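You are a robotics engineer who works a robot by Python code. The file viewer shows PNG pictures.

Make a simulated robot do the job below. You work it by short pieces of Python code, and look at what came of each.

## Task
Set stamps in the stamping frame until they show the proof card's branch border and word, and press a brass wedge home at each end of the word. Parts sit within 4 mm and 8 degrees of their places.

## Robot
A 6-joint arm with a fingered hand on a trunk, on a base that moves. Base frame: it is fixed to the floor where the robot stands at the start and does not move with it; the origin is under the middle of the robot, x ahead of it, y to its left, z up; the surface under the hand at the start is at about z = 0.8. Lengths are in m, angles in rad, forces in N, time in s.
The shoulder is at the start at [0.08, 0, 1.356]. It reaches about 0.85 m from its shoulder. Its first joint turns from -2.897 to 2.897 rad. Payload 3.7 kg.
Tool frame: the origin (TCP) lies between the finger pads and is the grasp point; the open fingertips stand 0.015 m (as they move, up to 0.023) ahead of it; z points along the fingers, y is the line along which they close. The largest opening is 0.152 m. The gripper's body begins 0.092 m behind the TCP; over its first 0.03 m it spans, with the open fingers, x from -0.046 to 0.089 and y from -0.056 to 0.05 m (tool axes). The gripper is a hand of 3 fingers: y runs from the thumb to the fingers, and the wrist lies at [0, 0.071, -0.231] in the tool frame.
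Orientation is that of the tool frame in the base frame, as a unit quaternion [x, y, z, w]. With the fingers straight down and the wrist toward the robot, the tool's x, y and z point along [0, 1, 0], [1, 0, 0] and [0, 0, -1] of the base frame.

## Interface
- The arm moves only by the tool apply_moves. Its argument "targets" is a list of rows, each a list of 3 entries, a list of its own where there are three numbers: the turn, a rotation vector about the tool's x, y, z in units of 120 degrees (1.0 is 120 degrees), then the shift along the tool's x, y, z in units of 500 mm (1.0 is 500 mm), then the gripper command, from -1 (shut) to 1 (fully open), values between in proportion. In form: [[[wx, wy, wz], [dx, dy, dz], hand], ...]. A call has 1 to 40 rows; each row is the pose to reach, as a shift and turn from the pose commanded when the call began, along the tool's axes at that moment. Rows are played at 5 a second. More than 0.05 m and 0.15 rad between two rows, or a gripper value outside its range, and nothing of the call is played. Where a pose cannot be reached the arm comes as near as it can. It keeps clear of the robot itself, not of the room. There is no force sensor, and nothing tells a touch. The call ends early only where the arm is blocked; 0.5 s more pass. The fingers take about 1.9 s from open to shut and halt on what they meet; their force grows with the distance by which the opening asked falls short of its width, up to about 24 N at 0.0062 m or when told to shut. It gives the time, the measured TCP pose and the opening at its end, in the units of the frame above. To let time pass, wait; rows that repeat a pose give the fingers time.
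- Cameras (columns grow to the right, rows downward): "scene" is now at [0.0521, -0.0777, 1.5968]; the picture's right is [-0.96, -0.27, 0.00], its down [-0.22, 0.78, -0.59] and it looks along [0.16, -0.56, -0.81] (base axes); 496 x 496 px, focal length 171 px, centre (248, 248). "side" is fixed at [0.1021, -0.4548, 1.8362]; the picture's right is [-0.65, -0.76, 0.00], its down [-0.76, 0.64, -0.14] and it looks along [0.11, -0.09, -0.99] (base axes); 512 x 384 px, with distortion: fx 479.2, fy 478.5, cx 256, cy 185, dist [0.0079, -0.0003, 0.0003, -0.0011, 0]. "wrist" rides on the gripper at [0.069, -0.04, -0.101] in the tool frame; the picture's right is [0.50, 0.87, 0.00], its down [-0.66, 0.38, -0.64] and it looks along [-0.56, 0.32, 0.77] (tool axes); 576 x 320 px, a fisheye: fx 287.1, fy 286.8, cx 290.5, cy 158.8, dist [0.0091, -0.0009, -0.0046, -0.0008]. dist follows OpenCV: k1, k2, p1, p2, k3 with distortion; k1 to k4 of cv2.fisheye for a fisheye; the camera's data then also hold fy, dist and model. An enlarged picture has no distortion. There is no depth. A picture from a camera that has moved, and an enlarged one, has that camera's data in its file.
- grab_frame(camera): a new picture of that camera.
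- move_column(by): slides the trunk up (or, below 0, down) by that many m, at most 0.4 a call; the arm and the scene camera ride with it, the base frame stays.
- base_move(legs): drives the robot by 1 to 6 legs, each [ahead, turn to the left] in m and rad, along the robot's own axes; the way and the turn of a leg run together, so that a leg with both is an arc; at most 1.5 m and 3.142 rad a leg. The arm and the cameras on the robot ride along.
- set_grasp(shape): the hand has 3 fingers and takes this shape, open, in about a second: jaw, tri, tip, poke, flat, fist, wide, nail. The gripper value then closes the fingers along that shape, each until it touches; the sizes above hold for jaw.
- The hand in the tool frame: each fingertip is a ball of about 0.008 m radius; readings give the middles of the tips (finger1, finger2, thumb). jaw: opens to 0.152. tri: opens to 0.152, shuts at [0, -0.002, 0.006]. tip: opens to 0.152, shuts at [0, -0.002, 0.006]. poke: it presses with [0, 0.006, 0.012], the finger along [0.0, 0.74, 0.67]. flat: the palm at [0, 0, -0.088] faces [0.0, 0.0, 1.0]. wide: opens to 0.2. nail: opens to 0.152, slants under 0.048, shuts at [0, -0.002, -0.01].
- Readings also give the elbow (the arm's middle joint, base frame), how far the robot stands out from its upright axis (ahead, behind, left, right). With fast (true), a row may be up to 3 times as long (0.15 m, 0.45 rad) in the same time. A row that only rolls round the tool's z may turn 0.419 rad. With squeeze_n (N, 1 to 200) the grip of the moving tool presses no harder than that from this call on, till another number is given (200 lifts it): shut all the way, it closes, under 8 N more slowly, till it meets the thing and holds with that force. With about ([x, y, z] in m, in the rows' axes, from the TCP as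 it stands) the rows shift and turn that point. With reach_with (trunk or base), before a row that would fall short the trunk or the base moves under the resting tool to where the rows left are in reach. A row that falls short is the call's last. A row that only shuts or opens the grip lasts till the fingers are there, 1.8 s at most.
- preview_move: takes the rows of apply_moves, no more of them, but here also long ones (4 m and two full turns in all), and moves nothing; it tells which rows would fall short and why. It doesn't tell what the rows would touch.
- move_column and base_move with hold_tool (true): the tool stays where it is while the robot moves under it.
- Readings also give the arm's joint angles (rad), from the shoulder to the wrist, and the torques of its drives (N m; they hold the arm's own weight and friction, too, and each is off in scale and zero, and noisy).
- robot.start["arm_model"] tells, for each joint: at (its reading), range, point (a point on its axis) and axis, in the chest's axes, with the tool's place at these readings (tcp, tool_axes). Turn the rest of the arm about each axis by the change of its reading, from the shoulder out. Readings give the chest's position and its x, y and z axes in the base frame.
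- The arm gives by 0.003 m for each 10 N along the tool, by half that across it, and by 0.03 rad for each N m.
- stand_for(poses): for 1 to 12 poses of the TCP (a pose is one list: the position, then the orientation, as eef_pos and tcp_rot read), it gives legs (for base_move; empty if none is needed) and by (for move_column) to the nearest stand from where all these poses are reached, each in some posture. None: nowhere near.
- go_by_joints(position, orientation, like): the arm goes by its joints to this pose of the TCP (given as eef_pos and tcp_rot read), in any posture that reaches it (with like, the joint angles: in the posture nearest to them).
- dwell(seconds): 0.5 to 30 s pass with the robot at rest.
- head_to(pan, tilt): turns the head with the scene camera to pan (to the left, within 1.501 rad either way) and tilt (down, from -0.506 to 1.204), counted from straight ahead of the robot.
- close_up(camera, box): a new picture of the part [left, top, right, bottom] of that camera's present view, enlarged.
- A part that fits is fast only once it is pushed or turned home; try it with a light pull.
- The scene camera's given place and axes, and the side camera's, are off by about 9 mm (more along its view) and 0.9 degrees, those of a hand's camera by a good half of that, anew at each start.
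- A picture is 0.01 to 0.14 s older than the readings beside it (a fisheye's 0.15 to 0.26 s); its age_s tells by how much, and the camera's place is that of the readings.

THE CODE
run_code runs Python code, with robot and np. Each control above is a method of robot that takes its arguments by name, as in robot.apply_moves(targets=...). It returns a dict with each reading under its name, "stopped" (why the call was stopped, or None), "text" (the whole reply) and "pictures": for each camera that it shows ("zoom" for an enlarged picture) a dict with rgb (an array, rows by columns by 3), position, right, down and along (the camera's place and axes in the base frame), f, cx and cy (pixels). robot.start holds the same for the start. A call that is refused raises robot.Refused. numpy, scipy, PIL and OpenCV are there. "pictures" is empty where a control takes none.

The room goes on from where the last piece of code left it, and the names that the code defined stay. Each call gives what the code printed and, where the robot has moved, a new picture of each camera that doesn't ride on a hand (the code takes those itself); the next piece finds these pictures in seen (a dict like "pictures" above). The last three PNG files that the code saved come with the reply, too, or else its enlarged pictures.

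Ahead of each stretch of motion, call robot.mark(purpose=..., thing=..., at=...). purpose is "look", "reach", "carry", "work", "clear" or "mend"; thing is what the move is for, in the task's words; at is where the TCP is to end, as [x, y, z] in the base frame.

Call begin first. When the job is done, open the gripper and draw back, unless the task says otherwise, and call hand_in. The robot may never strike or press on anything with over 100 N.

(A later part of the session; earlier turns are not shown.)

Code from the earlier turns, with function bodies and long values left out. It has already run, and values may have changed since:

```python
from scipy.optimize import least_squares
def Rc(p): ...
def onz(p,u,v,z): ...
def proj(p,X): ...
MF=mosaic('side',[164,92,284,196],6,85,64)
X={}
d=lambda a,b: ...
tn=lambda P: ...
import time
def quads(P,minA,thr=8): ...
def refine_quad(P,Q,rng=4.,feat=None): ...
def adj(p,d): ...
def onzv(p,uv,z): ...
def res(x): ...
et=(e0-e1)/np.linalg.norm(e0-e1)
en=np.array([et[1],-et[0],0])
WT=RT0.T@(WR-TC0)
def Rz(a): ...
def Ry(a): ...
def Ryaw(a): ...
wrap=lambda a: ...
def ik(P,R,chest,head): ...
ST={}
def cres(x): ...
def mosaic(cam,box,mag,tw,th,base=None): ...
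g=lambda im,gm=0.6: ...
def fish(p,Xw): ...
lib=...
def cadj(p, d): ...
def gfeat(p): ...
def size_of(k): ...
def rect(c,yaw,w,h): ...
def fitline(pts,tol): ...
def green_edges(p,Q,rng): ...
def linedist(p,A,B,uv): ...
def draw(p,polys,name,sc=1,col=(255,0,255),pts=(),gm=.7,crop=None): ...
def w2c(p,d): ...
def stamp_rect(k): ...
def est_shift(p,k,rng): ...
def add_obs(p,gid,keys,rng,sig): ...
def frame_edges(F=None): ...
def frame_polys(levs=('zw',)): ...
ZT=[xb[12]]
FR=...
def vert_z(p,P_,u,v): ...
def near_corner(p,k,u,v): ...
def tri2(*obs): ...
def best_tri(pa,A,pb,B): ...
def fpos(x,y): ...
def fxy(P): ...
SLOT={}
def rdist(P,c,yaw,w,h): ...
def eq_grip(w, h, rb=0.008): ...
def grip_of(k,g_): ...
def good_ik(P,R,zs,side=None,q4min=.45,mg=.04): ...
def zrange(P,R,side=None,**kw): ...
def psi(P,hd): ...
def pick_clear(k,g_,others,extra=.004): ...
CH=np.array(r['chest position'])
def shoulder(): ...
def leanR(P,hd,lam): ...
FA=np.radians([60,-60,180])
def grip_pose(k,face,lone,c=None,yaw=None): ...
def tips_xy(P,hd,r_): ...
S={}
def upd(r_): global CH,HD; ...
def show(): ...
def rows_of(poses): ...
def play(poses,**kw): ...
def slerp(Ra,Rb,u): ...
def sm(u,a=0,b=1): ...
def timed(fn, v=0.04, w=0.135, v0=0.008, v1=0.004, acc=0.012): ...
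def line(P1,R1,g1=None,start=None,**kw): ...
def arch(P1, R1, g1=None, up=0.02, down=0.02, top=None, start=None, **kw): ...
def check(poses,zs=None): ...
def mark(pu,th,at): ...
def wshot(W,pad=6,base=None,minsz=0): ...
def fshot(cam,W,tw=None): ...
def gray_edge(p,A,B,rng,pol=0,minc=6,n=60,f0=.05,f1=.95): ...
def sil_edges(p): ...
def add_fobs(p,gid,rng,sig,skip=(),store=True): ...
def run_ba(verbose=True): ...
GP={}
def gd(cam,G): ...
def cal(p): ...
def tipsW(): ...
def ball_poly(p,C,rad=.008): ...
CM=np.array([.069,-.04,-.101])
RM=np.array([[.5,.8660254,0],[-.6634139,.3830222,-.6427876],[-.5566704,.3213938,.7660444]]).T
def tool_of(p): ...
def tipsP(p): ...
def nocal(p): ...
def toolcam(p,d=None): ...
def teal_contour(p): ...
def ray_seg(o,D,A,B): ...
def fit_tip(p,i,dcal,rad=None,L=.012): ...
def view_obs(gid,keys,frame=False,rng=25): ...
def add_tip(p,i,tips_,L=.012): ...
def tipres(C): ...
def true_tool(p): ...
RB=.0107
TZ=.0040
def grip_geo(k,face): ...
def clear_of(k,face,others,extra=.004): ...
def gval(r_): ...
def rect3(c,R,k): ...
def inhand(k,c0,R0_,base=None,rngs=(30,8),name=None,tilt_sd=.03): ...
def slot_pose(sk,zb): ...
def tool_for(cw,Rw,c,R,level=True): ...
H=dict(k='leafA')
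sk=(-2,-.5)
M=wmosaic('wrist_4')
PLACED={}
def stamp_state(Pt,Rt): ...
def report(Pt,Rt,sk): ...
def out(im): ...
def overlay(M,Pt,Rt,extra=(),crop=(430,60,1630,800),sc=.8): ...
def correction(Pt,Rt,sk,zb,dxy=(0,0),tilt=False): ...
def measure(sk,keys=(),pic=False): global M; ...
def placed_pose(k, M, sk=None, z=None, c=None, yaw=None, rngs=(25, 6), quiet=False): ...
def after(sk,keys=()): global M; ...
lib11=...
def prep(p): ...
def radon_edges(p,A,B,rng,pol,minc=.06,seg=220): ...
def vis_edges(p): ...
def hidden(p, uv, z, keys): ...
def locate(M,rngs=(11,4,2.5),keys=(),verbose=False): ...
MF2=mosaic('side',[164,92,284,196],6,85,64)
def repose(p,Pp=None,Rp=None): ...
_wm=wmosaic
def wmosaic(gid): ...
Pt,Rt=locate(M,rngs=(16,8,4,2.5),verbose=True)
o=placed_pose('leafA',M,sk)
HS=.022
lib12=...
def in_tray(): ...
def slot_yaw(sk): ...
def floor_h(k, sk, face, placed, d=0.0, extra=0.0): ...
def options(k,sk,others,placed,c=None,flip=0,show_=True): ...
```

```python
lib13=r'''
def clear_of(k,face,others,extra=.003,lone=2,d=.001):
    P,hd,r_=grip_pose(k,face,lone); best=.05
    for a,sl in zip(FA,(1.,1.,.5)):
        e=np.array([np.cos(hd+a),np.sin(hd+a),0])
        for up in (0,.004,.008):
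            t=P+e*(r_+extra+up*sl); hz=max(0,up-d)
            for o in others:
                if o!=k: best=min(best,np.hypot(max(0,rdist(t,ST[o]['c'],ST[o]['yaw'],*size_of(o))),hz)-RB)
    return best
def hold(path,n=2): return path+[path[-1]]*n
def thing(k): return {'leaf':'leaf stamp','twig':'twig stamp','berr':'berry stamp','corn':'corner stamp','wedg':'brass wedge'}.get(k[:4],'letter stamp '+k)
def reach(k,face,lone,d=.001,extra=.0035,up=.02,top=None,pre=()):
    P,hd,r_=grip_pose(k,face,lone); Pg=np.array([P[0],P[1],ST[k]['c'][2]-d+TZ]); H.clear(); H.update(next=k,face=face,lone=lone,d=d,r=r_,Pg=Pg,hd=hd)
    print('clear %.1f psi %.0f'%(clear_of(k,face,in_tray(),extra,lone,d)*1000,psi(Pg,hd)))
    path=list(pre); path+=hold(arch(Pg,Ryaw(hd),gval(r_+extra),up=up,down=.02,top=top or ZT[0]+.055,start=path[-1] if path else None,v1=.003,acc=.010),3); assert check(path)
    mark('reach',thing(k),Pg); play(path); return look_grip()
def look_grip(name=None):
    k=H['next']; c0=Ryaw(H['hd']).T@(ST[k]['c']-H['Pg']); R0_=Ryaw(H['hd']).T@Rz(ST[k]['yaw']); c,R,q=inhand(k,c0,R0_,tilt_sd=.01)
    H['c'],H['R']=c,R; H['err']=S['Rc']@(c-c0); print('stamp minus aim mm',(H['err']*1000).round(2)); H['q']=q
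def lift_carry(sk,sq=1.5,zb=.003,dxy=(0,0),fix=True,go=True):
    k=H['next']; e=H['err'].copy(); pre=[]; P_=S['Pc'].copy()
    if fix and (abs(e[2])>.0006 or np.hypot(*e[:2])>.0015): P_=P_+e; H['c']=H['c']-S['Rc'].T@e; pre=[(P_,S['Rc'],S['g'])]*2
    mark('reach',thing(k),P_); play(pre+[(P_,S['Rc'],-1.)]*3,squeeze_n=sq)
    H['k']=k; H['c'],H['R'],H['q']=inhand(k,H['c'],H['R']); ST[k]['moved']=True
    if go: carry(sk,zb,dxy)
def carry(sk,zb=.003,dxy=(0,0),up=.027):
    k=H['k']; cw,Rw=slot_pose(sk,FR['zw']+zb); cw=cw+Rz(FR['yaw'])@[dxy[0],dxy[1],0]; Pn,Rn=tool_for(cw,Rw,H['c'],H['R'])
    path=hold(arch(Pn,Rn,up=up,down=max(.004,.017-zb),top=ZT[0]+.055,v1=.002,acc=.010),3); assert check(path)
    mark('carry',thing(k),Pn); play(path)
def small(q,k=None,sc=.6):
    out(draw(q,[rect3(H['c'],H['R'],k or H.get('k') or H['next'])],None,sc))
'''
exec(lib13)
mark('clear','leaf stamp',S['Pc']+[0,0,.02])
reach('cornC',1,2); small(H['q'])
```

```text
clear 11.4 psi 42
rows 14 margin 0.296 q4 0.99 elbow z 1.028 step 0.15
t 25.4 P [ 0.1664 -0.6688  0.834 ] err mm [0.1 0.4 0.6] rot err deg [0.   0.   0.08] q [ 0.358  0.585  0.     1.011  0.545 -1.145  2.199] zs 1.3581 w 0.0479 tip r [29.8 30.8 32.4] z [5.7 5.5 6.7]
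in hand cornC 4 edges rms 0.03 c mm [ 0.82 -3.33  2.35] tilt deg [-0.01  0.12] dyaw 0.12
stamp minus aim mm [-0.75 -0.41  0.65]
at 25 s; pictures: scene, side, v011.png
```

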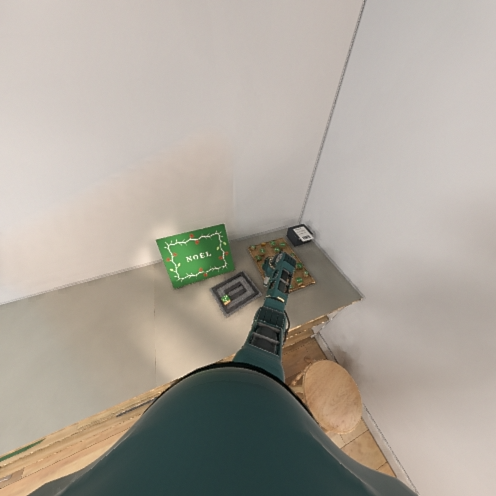

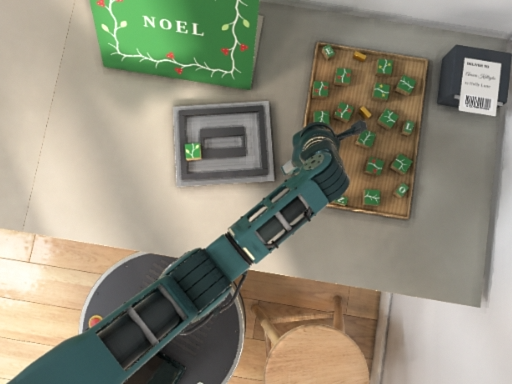

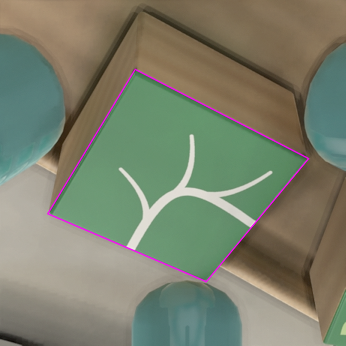

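```python
def side_check(pic=False,keys=None):
    p=mosaic('side',[176,104,272,184],6,85,64); p['gid']='side_0'
    for s2,k in PLACED.items():
        if keys is not None and k not in keys or k.startswith('wedge'): continue
        c,Rw=slot_pose(s2,FR['zf']); o=placed_pose(k,p,c=c,yaw=slot_yaw(s2),z=.0001,rngs=(10,4),quiet=True)
        if o:
            ST[k].update(c=o[0],yaw=np.arctan2(o[1][1,0],o[1][0,0])); print('  side',s2,k,((fxy(o[0])-SLOT[s2]['xy'])*1000).round(2),'yaw %.1f'%np.degrees(wrap(ST[k]['yaw']-slot_yaw(s2))))
    if pic: out(draw(p,[],None,1.))
    return p
side_check()
sk=(-2,1.5); lift_carry(sk,1.5,zb=.004,dxy=(.0005,0),fix=False)
Pt,Rt=measure(sk,pic=True)
```

```text
side (-2, -0.5) leafA [ 0.1  -1.97] yaw 1.4
t 26.6 P [ 0.1664 -0.6689  0.8339] err mm [0.1 0.3 0.5] rot err deg [0.   0.   0.08] q [ 0.358  0.585  0.     1.012  0.545 -1.145  2.199] zs 1.358 w 0.039 tip r [26.2 26.6 27.4] z [4.6 6.6 6.1]
in hand cornC 4 edges rms 0.11 c mm [ 0.46 -3.09  2.52] tilt deg [-0.28  0.31] dyaw 2.95
rows 21 margin 0.077 q4 0.83 elbow z 1.089 step 0.09
t 30.9 P [ 0.3912 -0.5357  0.8498] err mm [-1.7 -0.4 -1.7] rot err deg [0.12 0.07 0.1 ] q [-0.127  0.714  0.     0.833  0.621 -1.871  1.152] zs 1.3581 w 0.0382 tip r [26.4 26.6 27.4] z [6.  6.6 6.1]
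in hand cornC 4 edges rms 0.03 c mm [ 0.3  -3.17  2.64] tilt deg [ 0.56 -0.15] dyaw 0.27
locate 16 of 19 rms 0.42 sd mm [0.09 0.17 0.38] d [-0.6 -0.7 -0.2  2.3 -0.1  3.5]
bottom off slot mm [ 0.65 -0.51] top off [ 0.45 -0.26] over wall 2.25 yaw off -0.43 | tool-cmd mm [-0.1   0.06 -1.64] [-0.12 -0.1  -0.15]
at 31 s; pictures: scene, side, v013.png
```

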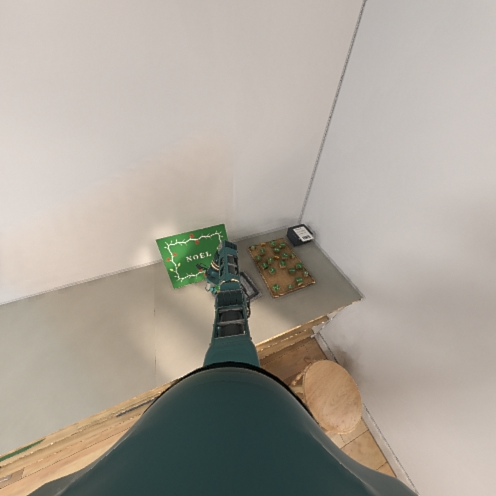

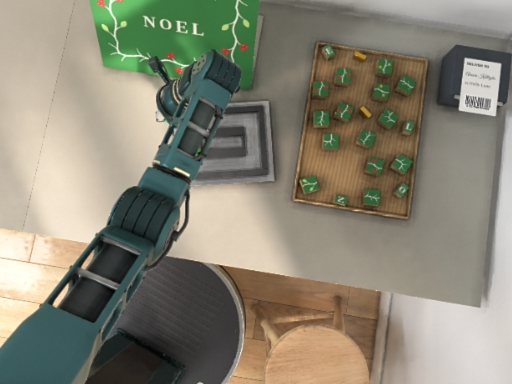

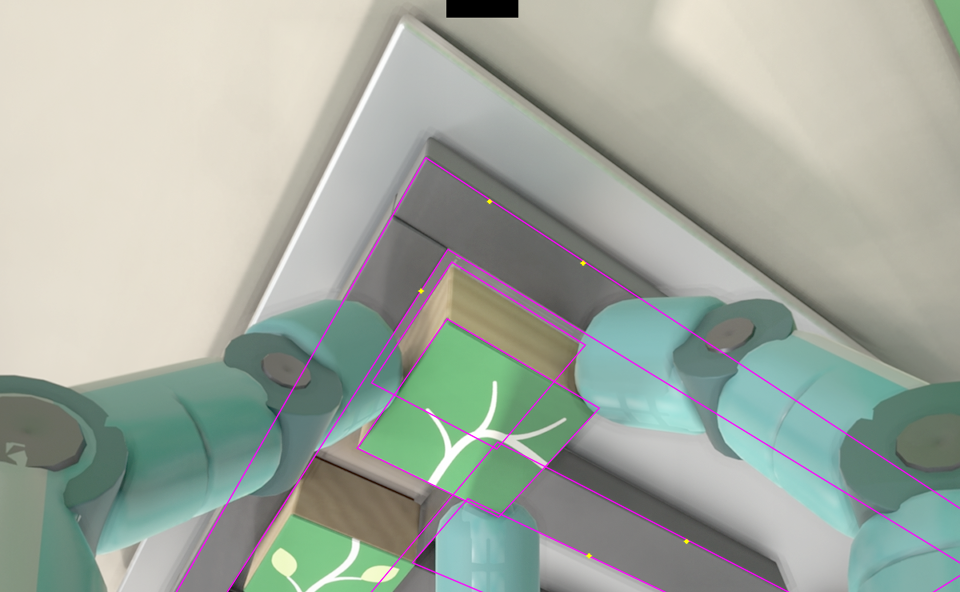

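```python
Wp=onzv(cal(MF),np.array([(56,89),(628,53),(661,531),(77,568)])+.5,FR['zf']); print([fxy(w)*1000 for w in Wp])
PL=dict(w=.2095,h=.1775)
for it in range(2):
    Q=rect([FR['x'],FR['y'],FR['zf']],FR['yaw'],PL['w'],PL['h'])
    for p in (MF,M):
        print([[linedist(cal(p),Q[i],Q[(i+1)%4],uv).round(1)[0] for pol in (1,-1) for uv,c in radon_edges(p,Q[i],Q[(i+1)%4],6,pol,minc=.1)] for i in range(4)])
    break
lib14=r'''
def vis_edges(p):
    o=np.array(cal(p)['position']); res_=[]
    for (nme,lev,i),(A,B) in frame_edges().items():
        sg=1 if nme in('isl','outer') else -1; t=(B-A)/np.linalg.norm(B-A); nout=np.array([-t[1],t[0],0])*sg; d=(o-A)@nout
        if lev=='t' and d<-.003: res_.append(((nme,'s',i),A,B,sg))
        elif lev=='t' and d>.015: res_.append(((nme,'t',i),A,B,-sg))
        elif lev=='b' and d>.015: res_.append(((nme,'b',i),A+nout*.0001,B+nout*.0001,sg))
    return res_
def locate(M,rngs=(16,8,4,2.5),keys=None,verbose=False):
    gid=M['gid']; keys=[k for k in PLACED.values() if not k.startswith('wedge')] if keys is None or len(keys)==0 else keys
    for rg in rngs:
        E_=[(k,A,B,uv,pol,c) for k,A,B,pol in vis_edges(M) for uv,c in radon_edges(M,A,B,rg,pol)]
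        for k in keys:
            Q=stamp_rect(k); pc=cal(M)
            if ((Q-pc['position'])@pc['along']).min()<.03: continue
            for i,(uv,m) in green_edges(M,proj(pc,Q),rg+2).items(): E_.append(((k,'g',i),Q[i],Q[(i+1)%4],uv.mean(0)[None],0,1.))
        SG={'s':.5,'t':.9,'b':.9,'g':1.3}
        def rs(pc): return np.array([linedist(pc,A,B,uv)[0]+(1.6*pol if k[1]=='t' else 0) for k,A,B,uv,pol,c in E_])
        sg_=np.array([SG[e[0][1]] for e in E_])
        def f(d):
            GP[gid]=d; return np.r_[rs(cal(M))/sg_,d[:3]/.001,d[3:]/.002]
        so=least_squares(f,GP[gid].copy(),x_scale=.001,loss='soft_l1' if rg>5 else 'cauchy',f_scale=1.5); f(so.x)
    rr=rs(cal(M)); cov=np.linalg.inv(so.jac.T@so.jac); ok=np.abs(rr)<2.5*sg_; Rk=Rc(M); cw_=Rk@cov[:3,:3]@Rk.T; Rf=Rz(FR['yaw'])
    print('locate',ok.sum(),'of',len(E_),'rms',np.sqrt(np.mean(rr[ok]**2)).round(2),'sd mm',(np.sqrt(np.diag(Rf.T@cw_@Rf))*1000).round(2))
    if verbose: print([(e[0],round(float(r_*(e[4] or 1)),1)) for e,r_ in zip(E_,rr)])
    M['E']=[e for e,o in zip(E_,ok) if o]
    return true_tool(M)
'''
exec(lib14); Pt,Rt=locate(M,verbose=True); report(Pt,Rt,sk); overlay(M,Pt,Rt,crop=(500,0,1800,1020),sc=.7)
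```

```text
[array([-103.9026,   87.1777]), array([104.9754,  87.7496]), array([104.8714, -88.9041]), array([-103.7425,  -89.0581])]
[[np.float64(2.1), np.float64(2.0), np.float64(1.4)], [np.float64(-0.6), np.float64(-0.8), np.float64(-0.9)], [np.float64(-2.1), np.float64(-1.8), np.float64(-1.8)], [np.float64(4.4), np.float64(4.2), np.float64(4.0), np.float64(0.8), np.float64(0.6), np.float64(0.5)]]
[[np.float64(-5.8), np.float64(2.0)], [], [], [np.float64(4.6), np.float64(5.5), np.float64(-2.5), np.float64(-2.2)]]
locate 25 of 27 rms 0.92 sd mm [0.1  0.13 0.27]
[(('inner', 's', 0), -0.1), (('inner', 't', 1), 2.7), (('inner', 't', 2), 0.1), (('inner', 't', 2), -0.1), (('inner', 't', 2), -0.1), (('inner', 's', 3), -0.2), (('inner', 'b', 1), -1.4), (('inner', 'b', 2), -0.0), (('inner', 'b', 2), -1.3), (('isl', 's', 1), 0.1), (('isl', 's', 2), -0.6), (('isl', 's', 2), -0.1), (('isl', 'b', 0), -2.1), (('slot', 's', 0), -0.2), (('slot', 's', 0), 0.8), (('slot', 't', 1), 2.7), (('slot', 't', 2), -0.3), (('slot', 'b', 1), -1.1), (('slot', 'b', 2), -0.3), (('outer', 's', 1), -0.7), (('outer', 's', 2), -0.3), (('outer', 's', 2), 0.2), (('outer', 'b', 0), -2.2), (('leafA', 'g', 0), 0.3), (('leafA', 'g', 1), 1.8), (('leafA', 'g', 2), -0.4), (('leafA', 'g', 3), -1.3)]
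bottom off slot mm [ 0.82 -1.11] top off [ 0.55 -0.82] over wall 1.59 yaw off -0.31 | tool-cmd mm [-0.59  0.3  -2.28] [-0.18  0.07 -0.03]
at 31 s; pictures: v014.png
```

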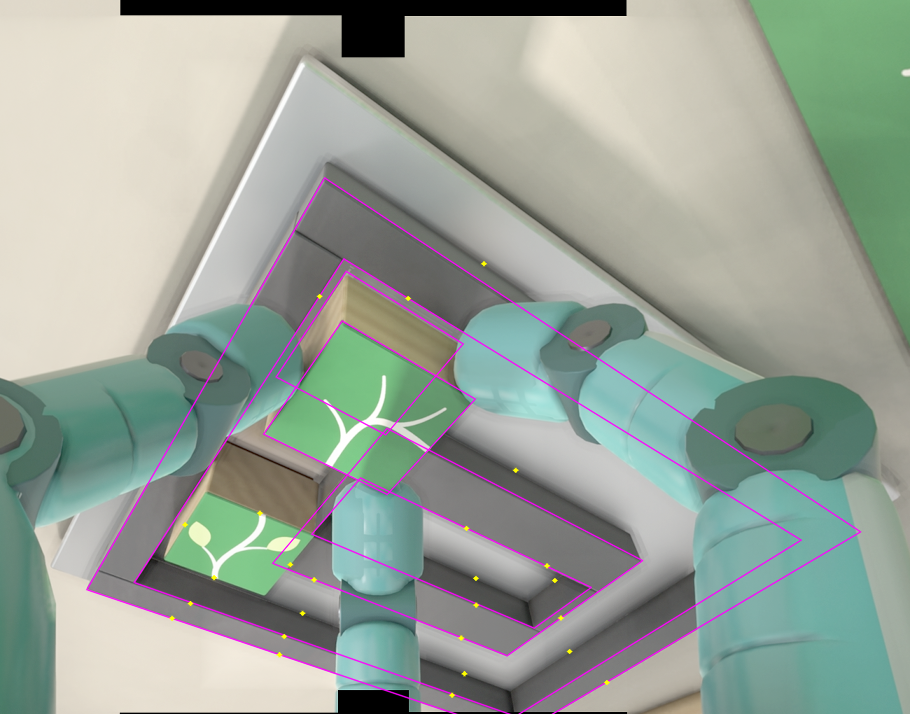

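```python
Qi=frame_polys(); MH={'m1':M}
pz=wshot([Qi[0][0],Qi[3][0]],22); pz=repose(pz); pz['gid']=M['gid']
pz2=wshot([Qi[1][1],Qi[2][2]],18); pz2=repose(pz2); pz2['gid']=M['gid']
cw,Rw,b=stamp_state(Pt,Rt)
out(np.hstack([draw(pz,[],None,1.3,gm=.6),draw(pz2,[],None,1.3,gm=.6)])); print(pz['f'],pz2['f'])
```

```text
1863.7 1732.4
at 31 s; pictures: v015.png
```

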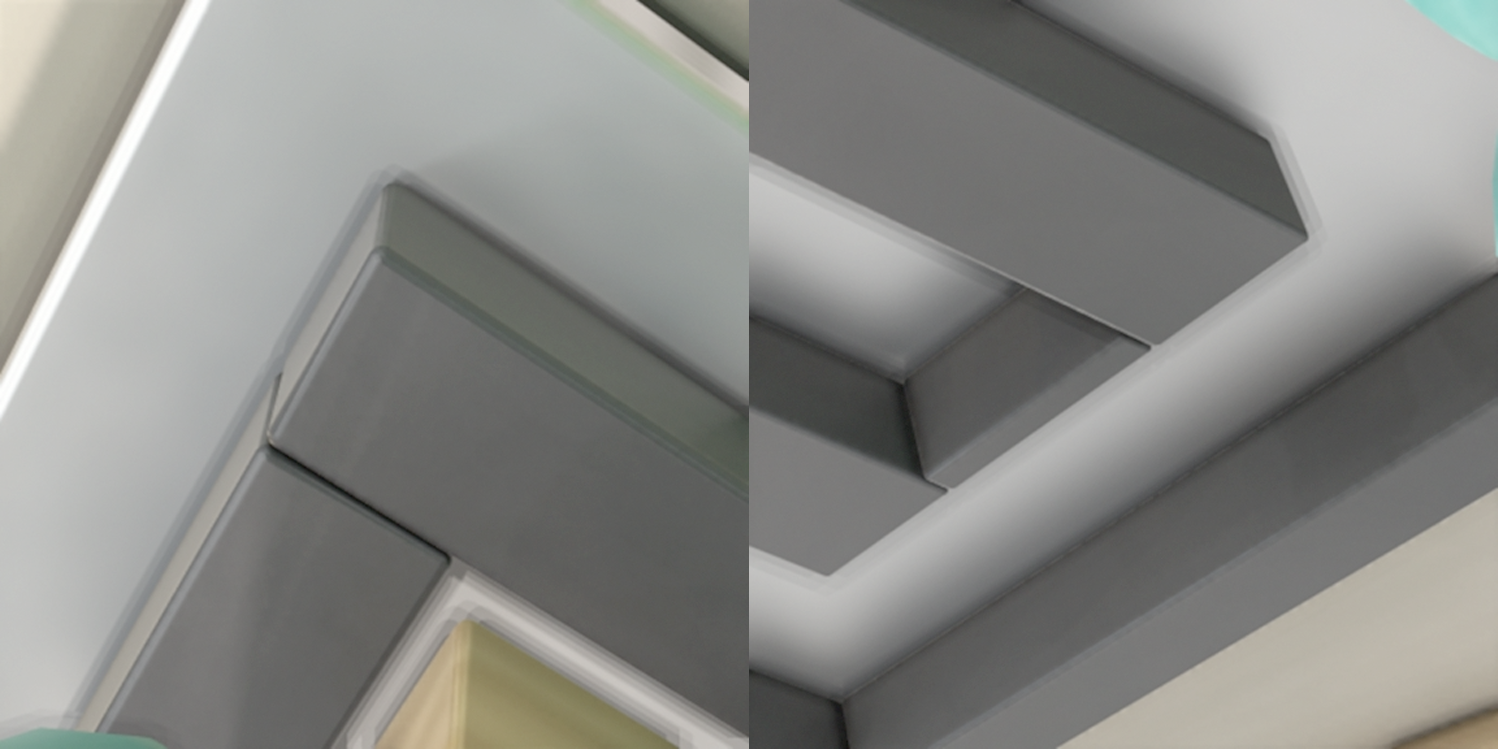

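```python
exec(lib14.replace("A+nout*.0001,B+nout*.0001","A+nout*.0001+[0,0,.0004],B+nout*.0001+[0,0,.0004]"))
Pt,Rt=locate(M); report(Pt,Rt,sk)
def lower(Pt,Rt,sk,zb,dxy=(0,0),zmid=.0012,gain=.7,tilt=True):
    Pa,Ra=correction(Pt,Rt,sk,FR['zw']+zmid,dxy,tilt); Ra=slerp(S['Rc'],Ra,gain); b_t=H['c']-H['R'][:,2]*HS
    Pa,_=correction(Pt,Rt,sk,FR['zw']+zmid,dxy,False); dR=Ra@S['Rc'].T; cw,Rw,b=stamp_state(Pt,Rt)
    tb=fpos(*(np.array(SLOT[sk]['xy'])+dxy))+[0,0,FR['zw']+zmid]; Pa=S['Pc']+(tb-dR@(b-Pt)-Pt)
    Pb=Pa+[0,0,zb-zmid]; path=[(Pa,Ra,-1.)]*2
    if abs(zb-zmid)>1e-5: path+=line(Pb,Ra,start=path[-1],v=.004,v0=.002,v1=.001,acc=.0012)
    mark('carry',thing(H['k']),Pb); play(hold(path,2))
lower(Pt,Rt,sk,-.0083,(.0001,-.0002))
Pt,Rt=measure(sk,pic=True); MH['m2']=M
```

```text
locate 21 of 24 rms 0.84 sd mm [0.09 0.13 0.27]
bottom off slot mm [ 0.8  -1.04] top off [ 0.54 -0.75] over wall 1.66 yaw off -0.34 | tool-cmd mm [-0.54  0.27 -2.21] [-0.17  0.05 -0.06]
t 32.6 P [ 0.3923 -0.5351  0.8425] err mm [-1.4  0.2  0.9] rot err deg [ 0.15  0.26 -0.14] q [-0.126  0.723  0.     0.778  0.621 -1.836  1.122] zs 1.3581 w 0.0378 tip r [26.4 26.6 26. ] z [6.  6.6 6.3]
in hand cornC 4 edges rms 0.03 c mm [ 0.02 -3.01  2.74] tilt deg [0.02 0.27] dyaw -0.29
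locate 22 of 23 rms 0.91 sd mm [0.36 0.22 0.54]
bottom off slot mm [-0.21 -1.18] top off [-0.3  -1.11] over wall -8.02 yaw off 0.47 | tool-cmd mm [-0.78  1.1  -1.81] [-0.28  0.73  0.21]
at 33 s; pictures: scene, side, v017.png
```

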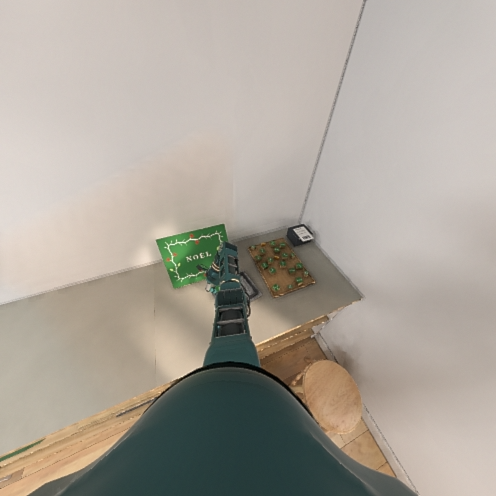

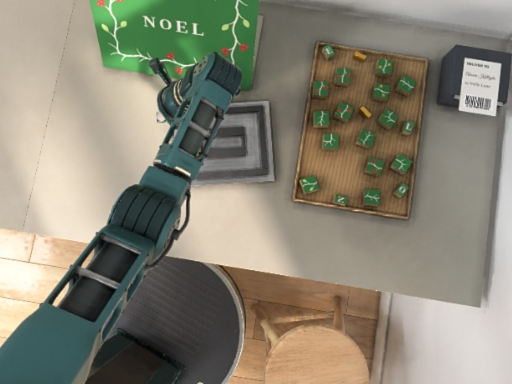

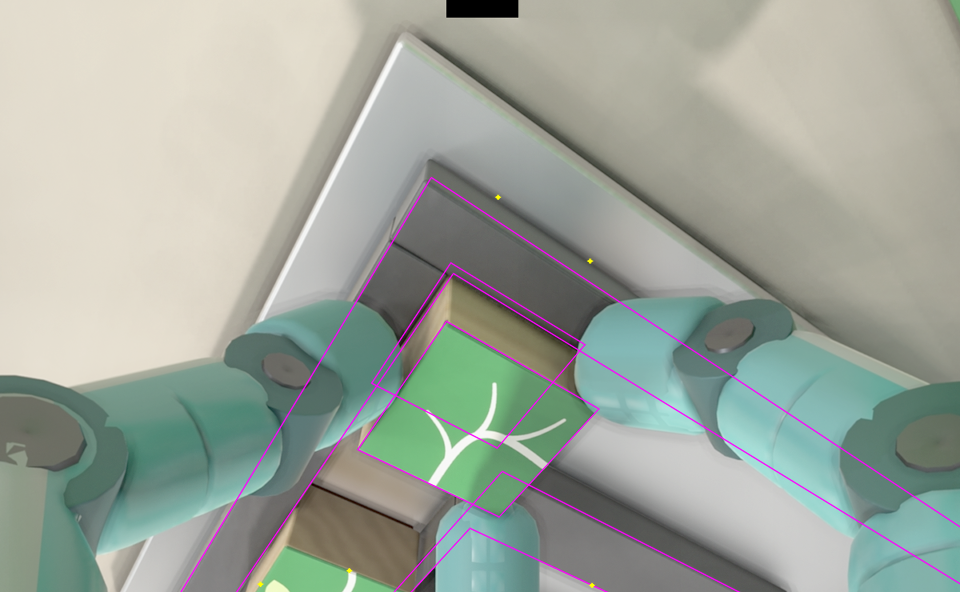

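```python
def gw(w): return float(w/.152*2-1)
def release(dw=.003,n=3):
    w=S['r']['grip_width']; c0,R0_=H['c'].copy(),H['R'].copy(); k=H['k']
    mark('clear',thing(k),S['Pc']); play([(S['Pc'],S['Rc'],-1.)]*2+[(S['Pc'],S['Rc'],gw(w+dw))]*n,squeeze_n=1)
    return c0,R0_
def kick(c0,R0_,fall):
    k=H['k']; c,R,q=inhand(k,c0+[0,0,fall],R0_,rngs=(35,8)); d=S['Rc']@(c-c0); print('moved in frame axes mm',((Rz(FR['yaw']).T@d)*1000).round(2)); H['c'],H['R'],H['q']=c,R,q
c0,R0_=release(); kick(c0,R0_,.003); small(H['q'])
```

```text
t 33.7 P [ 0.3922 -0.5351  0.8425] err mm [-1.5  0.2  0.9] rot err deg [ 0.15  0.26 -0.14] q [-0.126  0.723  0.     0.78   0.621 -1.836  1.122] zs 1.3581 w 0.0403 tip r [27.6 27.6 28.3] z [5.9 6.2 6. ]
in hand cornC 4 edges rms 0.08 c mm [ 0.12 -2.94  5.45] tilt deg [ 0.76 -5.31] dyaw -0.06
moved in frame axes mm [ 0.06  0.11 -2.71]
at 34 s; pictures: scene, side, v018.png
```

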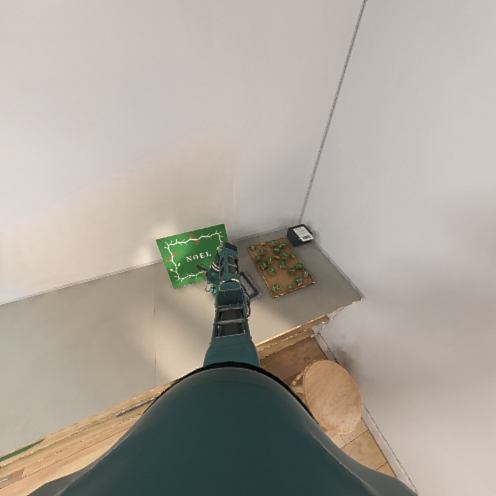

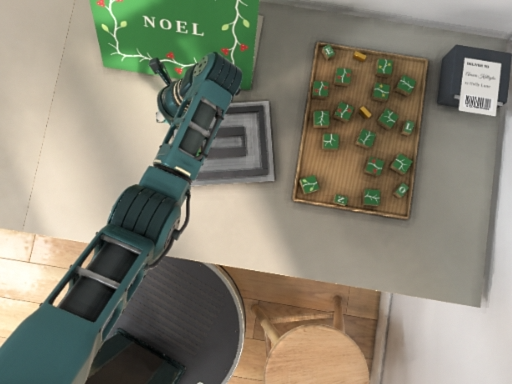

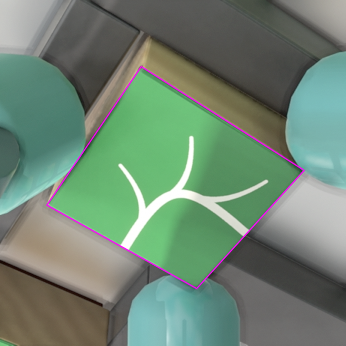

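```python
upd(robot.dwell(seconds=.5)); show(); kick(c0,R0_,.003); small(H['q'])
```

```text
t 34.3 P [ 0.3923 -0.5351  0.8426] err mm [-1.4  0.2  1. ] rot err deg [ 0.15  0.26 -0.14] q [-0.126  0.723  0.     0.78   0.621 -1.836  1.122] zs 1.3581 w 0.04 tip r [27.6 27.6 28.3] z [5.9 6.2 6. ]
in hand cornC 4 edges rms 0.06 c mm [-0.03 -1.29  6.75] tilt deg [ 0.25 -0.12] dyaw 0.0
moved in frame axes mm [ 1.72  0.06 -4.02]
at 34 s; pictures: scene, side, v019.png
```

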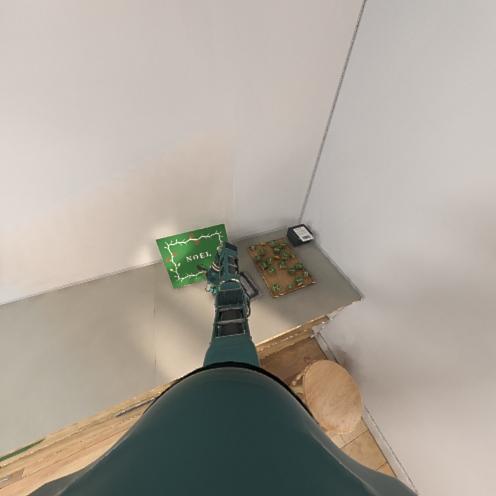

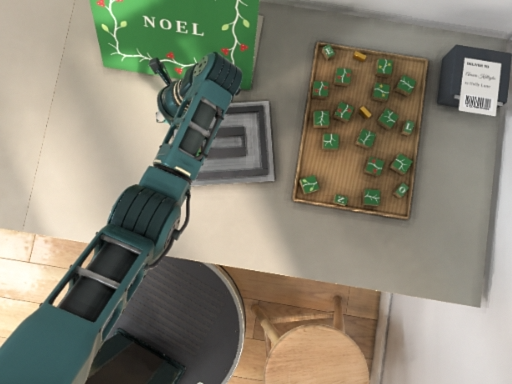

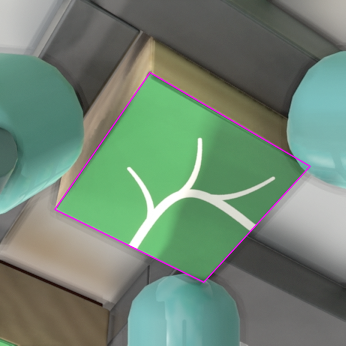

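```python
def done(sk):
    k=H['k']; PLACED[sk]=k; c,Rw=slot_pose(sk,FR['zf']); ST[k].update(c=c,yaw=slot_yaw(sk),moved=True); H['k']=None
done(sk)
reach('N',3,1,d=.0003,extra=.0035); small(H['q']); side_check();
```

```text
clear 8.6 psi 10
rows 26 margin 0.083 q4 0.84 elbow z 1.065 step 0.10
t 39.6 P [ 0.0619 -0.6651  0.8347] err mm [-1.7 -1.   0.6] rot err deg [0.11 0.12 0.2 ] q [ 0.483  0.501  0.     1.164  0.161 -0.984  2.889] zs 1.3581 w 0.0295 tip r [23.1 23.1 22.5] z [5.5 5.8 6.5]
in hand N 4 edges rms 0.12 c mm [ 0.58 -0.44  3.48] tilt deg [ 0.26 -0.21] dyaw 0.29
stamp minus aim mm [0.87 0.48 0.22]
  side (-2, -0.5) leafA [ 0.1  -1.97] yaw 1.5
  side (-2, 1.5) cornC [1.56 0.3 ] yaw 0.1
at 40 s; pictures: scene, side, v020.png
```

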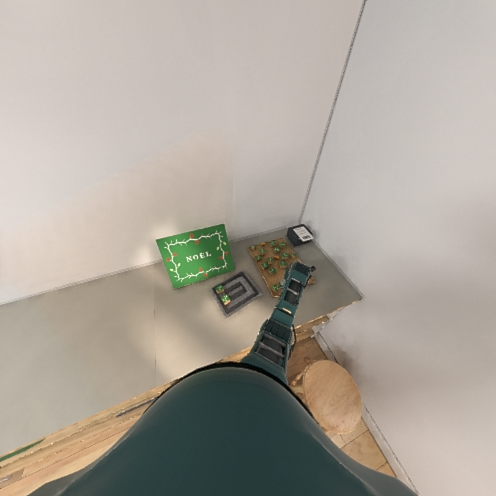

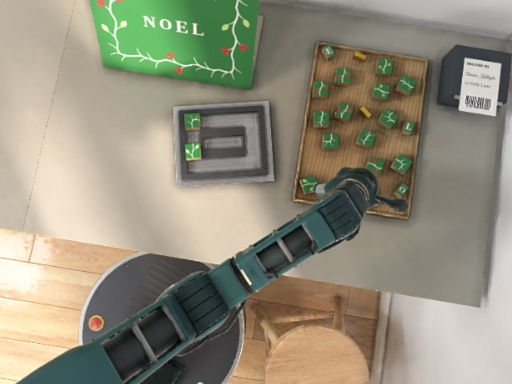

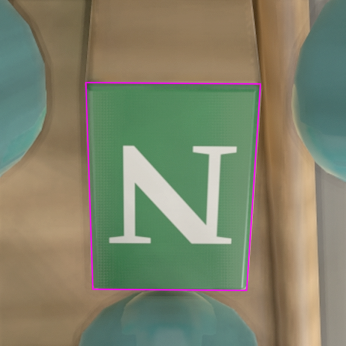

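```python
def all_res(M,rg=4):
    pc=cal(M); o=np.array(pc['position']); res_=[]
    for k,A,B,pol in vis_edges(M):
        for uv,c in radon_edges(M,A,B,rg,pol):
            r_=linedist(pc,A,B,uv)[0]*pol; Pw=onz(pc,*uv[0],A[2]); D=(Pw-o)@pc['along']; res_.append((k,round(float(r_),1),round(float(c),2),int(D*1000)))
    return res_
M2=MH['m2']; gid=M2['gid']
# pose of that view from both set stamps and the outlines only
cC=np.array([-0.03,-1.29,6.75])/1000
E_=[(k,A,B,uv) for k,A,B,pol in vis_edges(M2) if k[1]=='s' for uv,c in radon_edges(M2,A,B,5,pol)]
Q=stamp_rect('leafA'); G_=[(Q[i],Q[(i+1)%4],uv) for i,(uv,m) in green_edges(M2,proj(cal(M2),Q),8).items()]
def f(d):
    GP[gid]=d; Pt,Rt=true_tool(M2); pc=cal(M2)
    return np.r_[(Pt+Rt@cC-ST['cornC']['c'])/.0001,[linedist(pc,A,B,uv)[0]/.5 for k,A,B,uv in E_],np.concatenate([linedist(pc,*g_)/1. for g_ in G_]),d[3:]/.003]
so=least_squares(f,np.zeros(6),x_scale=.001,loss='soft_l1'); print(f(so.x).round(1)); print(so.x*1000)
print(all_res(M2))
Pt,Rt=true_tool(M2); out(draw(M2,frame_polys(),None,.8,gm=.55,crop=(500,100,1800,1020)))
```

```text
[-1.7 -0.   0.5  0.8 -0.7  0.9 -1.4 -2.9 -1.  -0.4  0.8 -0.6 -0.4  0.5  1.  -0.1  0.2 -1.3 -0.7 -1.3 -0.9  2. ]
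[-0.2839 -1.1453  0.1645 -3.7925 -2.6752  6.0097]
[(('inner', 't', 1), 1.5, 0.17, 223), (('inner', 't', 2), -1.5, 0.51, 214), (('inner', 't', 2), -1.3, 0.49, 202), (('inner', 'b', 1), -3.1, 0.23, 237), (('inner', 'b', 2), -1.6, 0.51, 247), (('inner', 'b', 2), -3.5, 0.31, 222), (('isl', 't', 0), -2.2, 0.35, 163), (('isl', 't', 0), -1.5, 0.32, 174), (('isl', 's', 1), 0.4, 0.44, 207), (('isl', 's', 2), -0.3, 0.4, 215), (('isl', 's', 2), 0.4, 0.27, 194), (('slot', 's', 0), 0.7, 0.41, 178), (('slot', 's', 0), 1.5, 0.14, 189), (('slot', 't', 1), 1.0, 0.24, 203), (('slot', 't', 2), -1.5, 0.45, 202), (('slot', 'b', 1), -2.3, 0.14, 211), (('slot', 'b', 2), -3.0, 0.33, 209), (('outer', 't', 0), -2.2, 0.12, 119), (('outer', 's', 1), -0.5, 0.47, 228), (('outer', 's', 2), -0.2, 0.65, 221), (('outer', 's', 2), 0.5, 0.65, 206)]
at 40 s; pictures: v021.png
```

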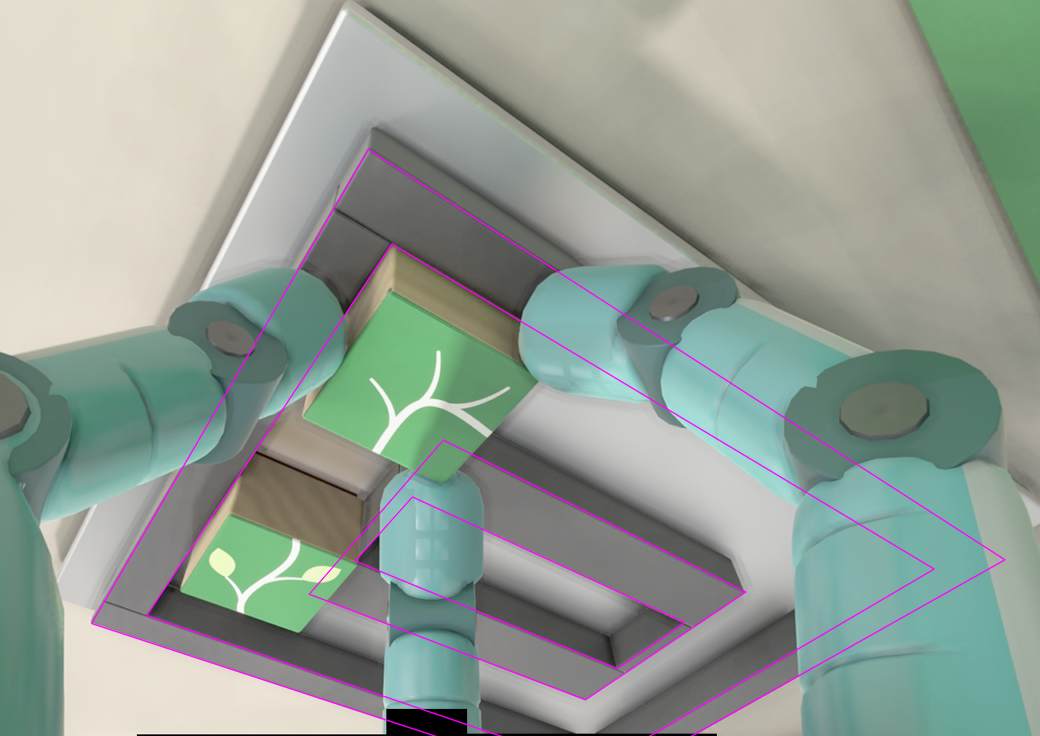

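```python
l=lib14.replace("        elif lev=='b' and d>.015: res_.append(((nme,'b',i),A+nout*.0001,B+nout*.0001,sg))\n","")
l=l.replace("for uv,c in radon_edges(M,A,B,rg,pol)]","for uv,c in radon_edges(M,A,B,rg,pol,minc=.12 if k[1]=='s' else .22)]").replace("SG={'s':.5,'t':.9,'b':.9,'g':1.3}","SG={'s':.45,'t':.8,'g':.9}")
lib14b=l; exec(lib14b)
for m_ in ('m1','m2'):
    Mx=MH[m_]; GP[Mx['gid']]=np.zeros(6); Pt,Rt=locate(Mx,keys=['leafA']); print(m_,(fxy(Pt+Rt@cC)-SLOT[(-2,1.5)]['xy'])*1000,(Pt+Rt@cC)[2]-FR['zw'])
sk='N'; lift_carry(sk,1.5,zb=.004,fix=False)
Pt,Rt=measure(sk,pic=True); MH['m3']=M
```

```text
locate 18 of 20 rms 0.59 sd mm [0.08 0.12 0.27]
m1 [ 2.4718 -0.9988] 0.019558962994582596
locate 14 of 17 rms 0.58 sd mm [0.19 0.26 0.3 ]
m2 [ 1.58   -0.0145] 0.011378155158334735
t 41.0 P [ 0.062  -0.665   0.8347] err mm [-1.6 -0.9  0.6] rot err deg [0.11 0.12 0.2 ] q [ 0.483  0.501  0.     1.164  0.161 -0.984  2.889] zs 1.358 w 0.0189 tip r [18.4 18.2 16.2] z [6.5 5.7 5.7]
in hand N 3 edges rms 0.01 c mm [1.05 0.12 3.16] tilt deg [ 0.23 -0.55] dyaw 0.64
rows 22 margin 0.100 q4 1.21 elbow z 1.058 step 0.10
t 45.5 P [ 0.3342 -0.5338  0.8517] err mm [ 0.6  0.1 -0.5] rot err deg [0.18 0.06 0.1 ] q [ 0.012  0.466  0.     1.29   0.721 -1.768  1.623] zs 1.3581 w 0.0189 tip r [18.4 18.2 16.2] z [6.5 5.7 5.7]
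in hand N 3 edges rms 0.02 c mm [1.11 0.14 3.21] tilt deg [ 0.5 -0.4] dyaw 0.23
locate 32 of 33 rms 0.45 sd mm [0.06 0.04 0.06]
bottom off slot mm [-0.7   0.88] top off [-0.59  1.  ] over wall 3.25 yaw off -0.33 | tool-cmd mm [ 1.16 -0.07 -0.7 ] [ 0.12  0.11 -0.1 ]
at 46 s; pictures: scene, side, v023.png
```

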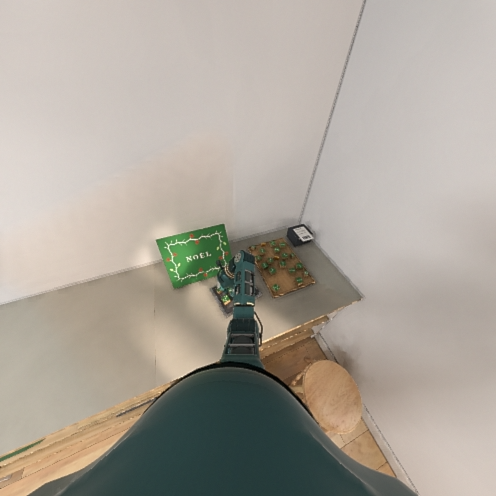

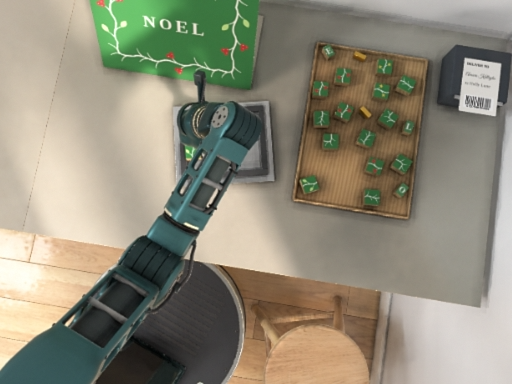

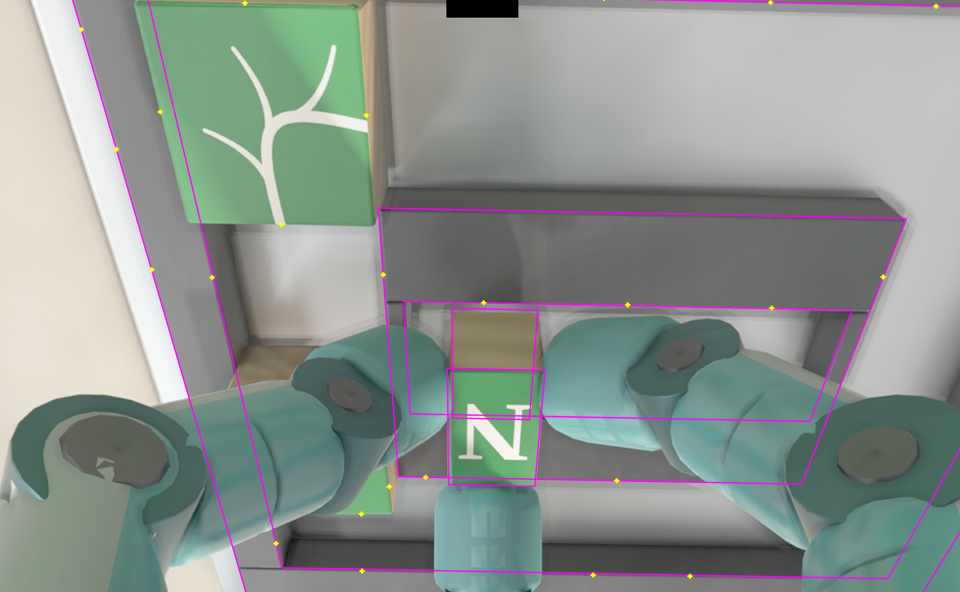

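```python
exec(lib[lib.index('def green_edges'):lib.index('def linedist')].replace("            if p['teal'][int(round(q[1]+2*n[1])),int(round(q[0]+2*n[0]))]: continue\n","            if i_teal(p,q,n): continue\n"))
def i_teal(p,q,n): return p['cam']!='none' and p['teal'][int(round(q[1]+2*n[1])),int(round(q[0]+2*n[0]))]
H['c'],H['R'],H['q']=inhand('N',H['c'],H['R'],rngs=(8,6)); report(Pt,Rt,sk)
lower(Pt,Rt,sk,-.0100)
Pt,Rt=measure(sk); small(inhand('N',H['c'],H['R'],rngs=(6,))[2])
```

```text
in hand N 4 edges rms 0.03 c mm [1.11 0.14 3.22] tilt deg [ 0.45 -0.42] dyaw -0.01
bottom off slot mm [-0.69  0.89] top off [-0.59  1.  ] over wall 3.24 yaw off -0.32 | tool-cmd mm [ 1.16 -0.07 -0.7 ] [ 0.12  0.11 -0.1 ]
t 47.4 P [ 0.3326 -0.5331  0.8384] err mm [ 0.2  0.7 -0.5] rot err deg [ 0.03  0.11 -0.19] q [ 0.017  0.456  0.     1.257  0.714 -1.731  1.587] zs 1.3581 w 0.0189 tip r [18.4 18.2 16.2] z [6.5 5.7 5.7]
in hand N 4 edges rms 0.06 c mm [1.06 0.19 3.31] tilt deg [ 0.55 -0.48] dyaw -0.07
locate 29 of 32 rms 0.35 sd mm [0.06 0.03 0.05]
bottom off slot mm [-0.01 -0.65] top off [-0.03 -0.64] over wall -9.93 yaw off -0.24 | tool-cmd mm [ 0.72  0.38 -0.55] [-0.09  0.03 -0.31]
in hand N 4 edges rms 0.07 c mm [1.06 0.19 3.31] tilt deg [ 0.54 -0.49] dyaw 0.01
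at 47 s; pictures: scene, side, v025.png
```

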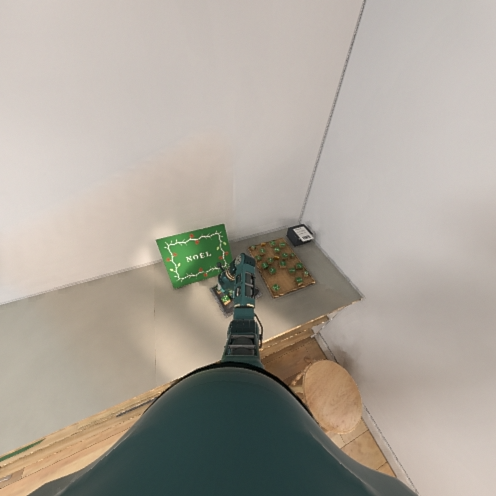

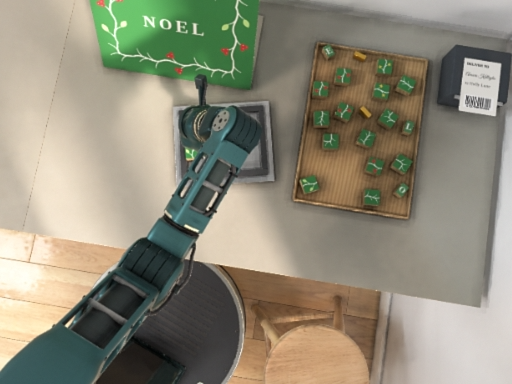

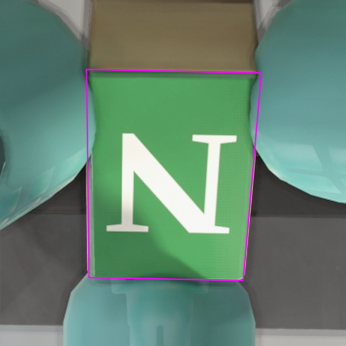

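```python
t_=time.time()
RH=np.arange(.28,.70,.01); PS=np.arange(8,127,3.); ZS=np.arange(1.10,1.461,.01); TAB=np.zeros((len(RH),len(PS),len(ZS)),bool)
for a_,rho in enumerate(RH):
    for b_,ps_ in enumerate(PS):
        R_=Ryaw(np.pi+np.radians(ps_)); w=np.array([rho,0,0])+R_@WT
        for c_,zs in enumerate(ZS):
            if np.hypot(np.hypot(w[0],w[1]),zs-.833-.2306)>.604: continue
            ok=True
            for z in (.833,.875):
                ok=ok and any(q[5]<0 and q[3]>.45 and m>.05 and el[2]>.93 for q,m,el,D in ik([.08+rho,0,z],R_,np.array([0,0,zs]),0))
            TAB[a_,b_,c_]=ok
print(time.time()-t_)
def zmask(P,hd):
    o=np.asarray(P)-shoulder(); rho=np.hypot(o[0],o[1]); ps_=psi(P,hd); a_=(rho-RH[0])/.01; b_=(ps_-PS[0])/3
    if not(0<=a_<len(RH)-1 and 0<=b_<len(PS)-1): return 0
    m=TAB[int(round(a_)),int(b_)]&TAB[int(round(a_)),int(b_)+1]; return int(sum(1<<i for i in np.where(m)[0].tolist()))
TRC=(X['trTL']+X['trTR']+X['trBL']+X['trBR'])/4; print(tn(TRC))
def place_cost(k,sk,face,placed):
    fh,who=floor_h(k,sk,face,placed); a=SLOT[sk]['ro']+face*np.pi/2; dx,dy=int(round(np.cos(a))),int(round(np.sin(a)))
    if fh<.0015: return 0.,fh
    if fh<.0045: return .3,fh
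    if isinstance(sk,str):
        if dy: return 6.,fh
        order=['wL','N','O','E','L','wR']; i=order.index(sk)-dx; held=(not 0<=i<6) or order[i] in placed
        return (1. if fh<.009 else 2.)+(0 if held else 1.5),fh
    back=(sk[0]-dx,sk[1]-dy)
    if back in placed: return 2.,fh
    return (4. if back in SLOT else 6.),fh
def plan(D=.2,Tt=0.,gam=0.,width=250,dragged=False,zs0=None,need=('twigD',)):
    items=[k for k in in_tray() if not k.startswith('star')]; slots=[s_ for s_ in SLOT if s_ not in PLACED]; allt=in_tray(); opt={}
    for k in items:
        ty=k[:-1] if len(k)>1 else k
        for face in range(4):
            for lone in range(3):
                blk=frozenset(o for o in allt if o!=k and np.linalg.norm(ST[o]['c']-ST[k]['c'])<.09 and clear_of(k,face,[o],.003,lone,.0005)<.001)
                for dr in ((1,) if dragged else (0,1)):
                    c,yw=ST[k]['c'],ST[k]['yaw']
                    if dr and not dragged: c=TRC+Rz(gam)@(c-TRC)-en*D+et*Tt; yw=yw+gam
                    m1=zmask(*grip_pose(k,face,lone,c,yw)[:2])
                    if not m1: continue
                    for s_ in slots:
                        if SLOT[s_]['ty']!=ty: continue
                        for fl in ((0,2) if ty=='wedge' else (0,)):
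                            m2=zmask(*grip_pose(k,face,lone,fpos(*SLOT[s_]['xy']),slot_yaw(s_)+fl*np.pi/2)[:2])
                            if m2: opt.setdefault((k,dr),[]).append((s_,face,lone,fl,m1,m2,blk))
    miss=[k for k in items if (k,1) not in opt and (k,0) not in opt]
    if miss: return 99,miss
    pc={}; z0=int(round(((zs0 or CH[2])-1.10)/.01)); beam=[(0.,frozenset(items),frozenset(PLACED),1<<z0,int(dragged),())]
    near={s_:[s2 for s2 in SLOT if s2!=s_ and np.linalg.norm(np.subtract(SLOT[s_]['xy'],SLOT[s2]['xy']))<.06] for s_ in SLOT}
    from scipy.optimize import linear_sum_assignment as lsa
    feas={}
    def possible(rem,pl,dr):
        key=(rem,pl,dr)
        if key not in feas:
            rl=list(rem); sl=[s_ for s_ in slots if s_ not in pl]; C=np.ones((len(rl),len(sl)))
            for i,k in enumerate(rl):
                for d2 in range(dr,2):
                    for o in opt.get((k,d2),()):
                        if o[0] in sl and not any(b.startswith('star') for b in o[6]): C[i,sl.index(o[0])]=0
            feas[key]=len(rl)==0 or C[lsa(C)].sum()==0
        return feas[key]
    for step in range(len(items)):
        nb={}
        for cost,rem,pl,zm,dr0,hist in beam:
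            for dr in ((dr0,) if dr0 or any(n in rem for n in need) else (0,1)):
                for k in rem:
                    if k.startswith('wedge') and not all(x in pl for x in 'NOEL'): continue
                    for s_,face,lone,fl,m1,m2,blk in opt.get((k,dr),()):
                        if s_ in pl or any(b in rem or b.startswith('star') for b in blk): continue
                        key=(s_,(face+fl)%4,frozenset(x for x in near[s_] if x in pl))
                        if key not in pc: pc[key]=place_cost(k,s_,(face+fl)%4,list(key[2]))
                        c=cost+pc[key][0]; z=zm; tr=''
                        for m in (m1,m2):
                            if z&m: z&=m; tr+='-'
                            else: z=m; c+=.5; tr+='T'
                        r2,p2=rem-{k},pl|{s_}
                        if not possible(r2,p2,dr): continue
                        # slots that now lie between two set stamps will cost later
                        h=sum(2 for s3 in slots if s3 not in p2 and not isinstance(s3,str) and sum(((s3[0]+a,s3[1]+b) in p2) for a,b in((1,0),(-1,0),(0,1),(0,-1)))==2)
                        kk=(r2,p2,dr,z)
                        if kk not in nb or nb[kk][1][0]>c: nb[kk]=(c+h,(c,r2,p2,z,dr,hist+((k,s_,face,lone,fl,dr,tr,round(pc[key][1]*1000,1),pc[key][0],m1,m2),)))
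        beam=[v[1] for v in sorted(nb.values(),key=lambda v:v[0])[:width]]
        if not beam: return 98,step
    b=min(beam,key=lambda v:v[0]); return b[0],b[5]
def zr(m): i=[j for j in range(40) if m>>j&1]; return (round(1.1+.01*i[0],2),round(1.1+.01*i[-1],2))
PLACED['N']='N'; RES={}
for D,Tt,gam in ((.2,0,0),(.25,.02,0),(.25,.02,12),(.25,.02,-10)):
    t_=time.time(); RES[(D,Tt,gam)]=o=plan(D,Tt,np.radians(gam)); print(D,Tt,gam,o[0],o[1] if o[0]>90 else '',round(time.time()-t_))
out(np.zeros((8,8,3),'u1'))
```

```text
14.572513818740845
[-0.4125  0.71    0.8117]
0.2 0 0 98 0 3
0.25 0.02 0 98 0 3
0.25 0.02 12 98 0 3
0.25 0.02 -10 98 0 3
at 47 s; pictures: v026.png
```

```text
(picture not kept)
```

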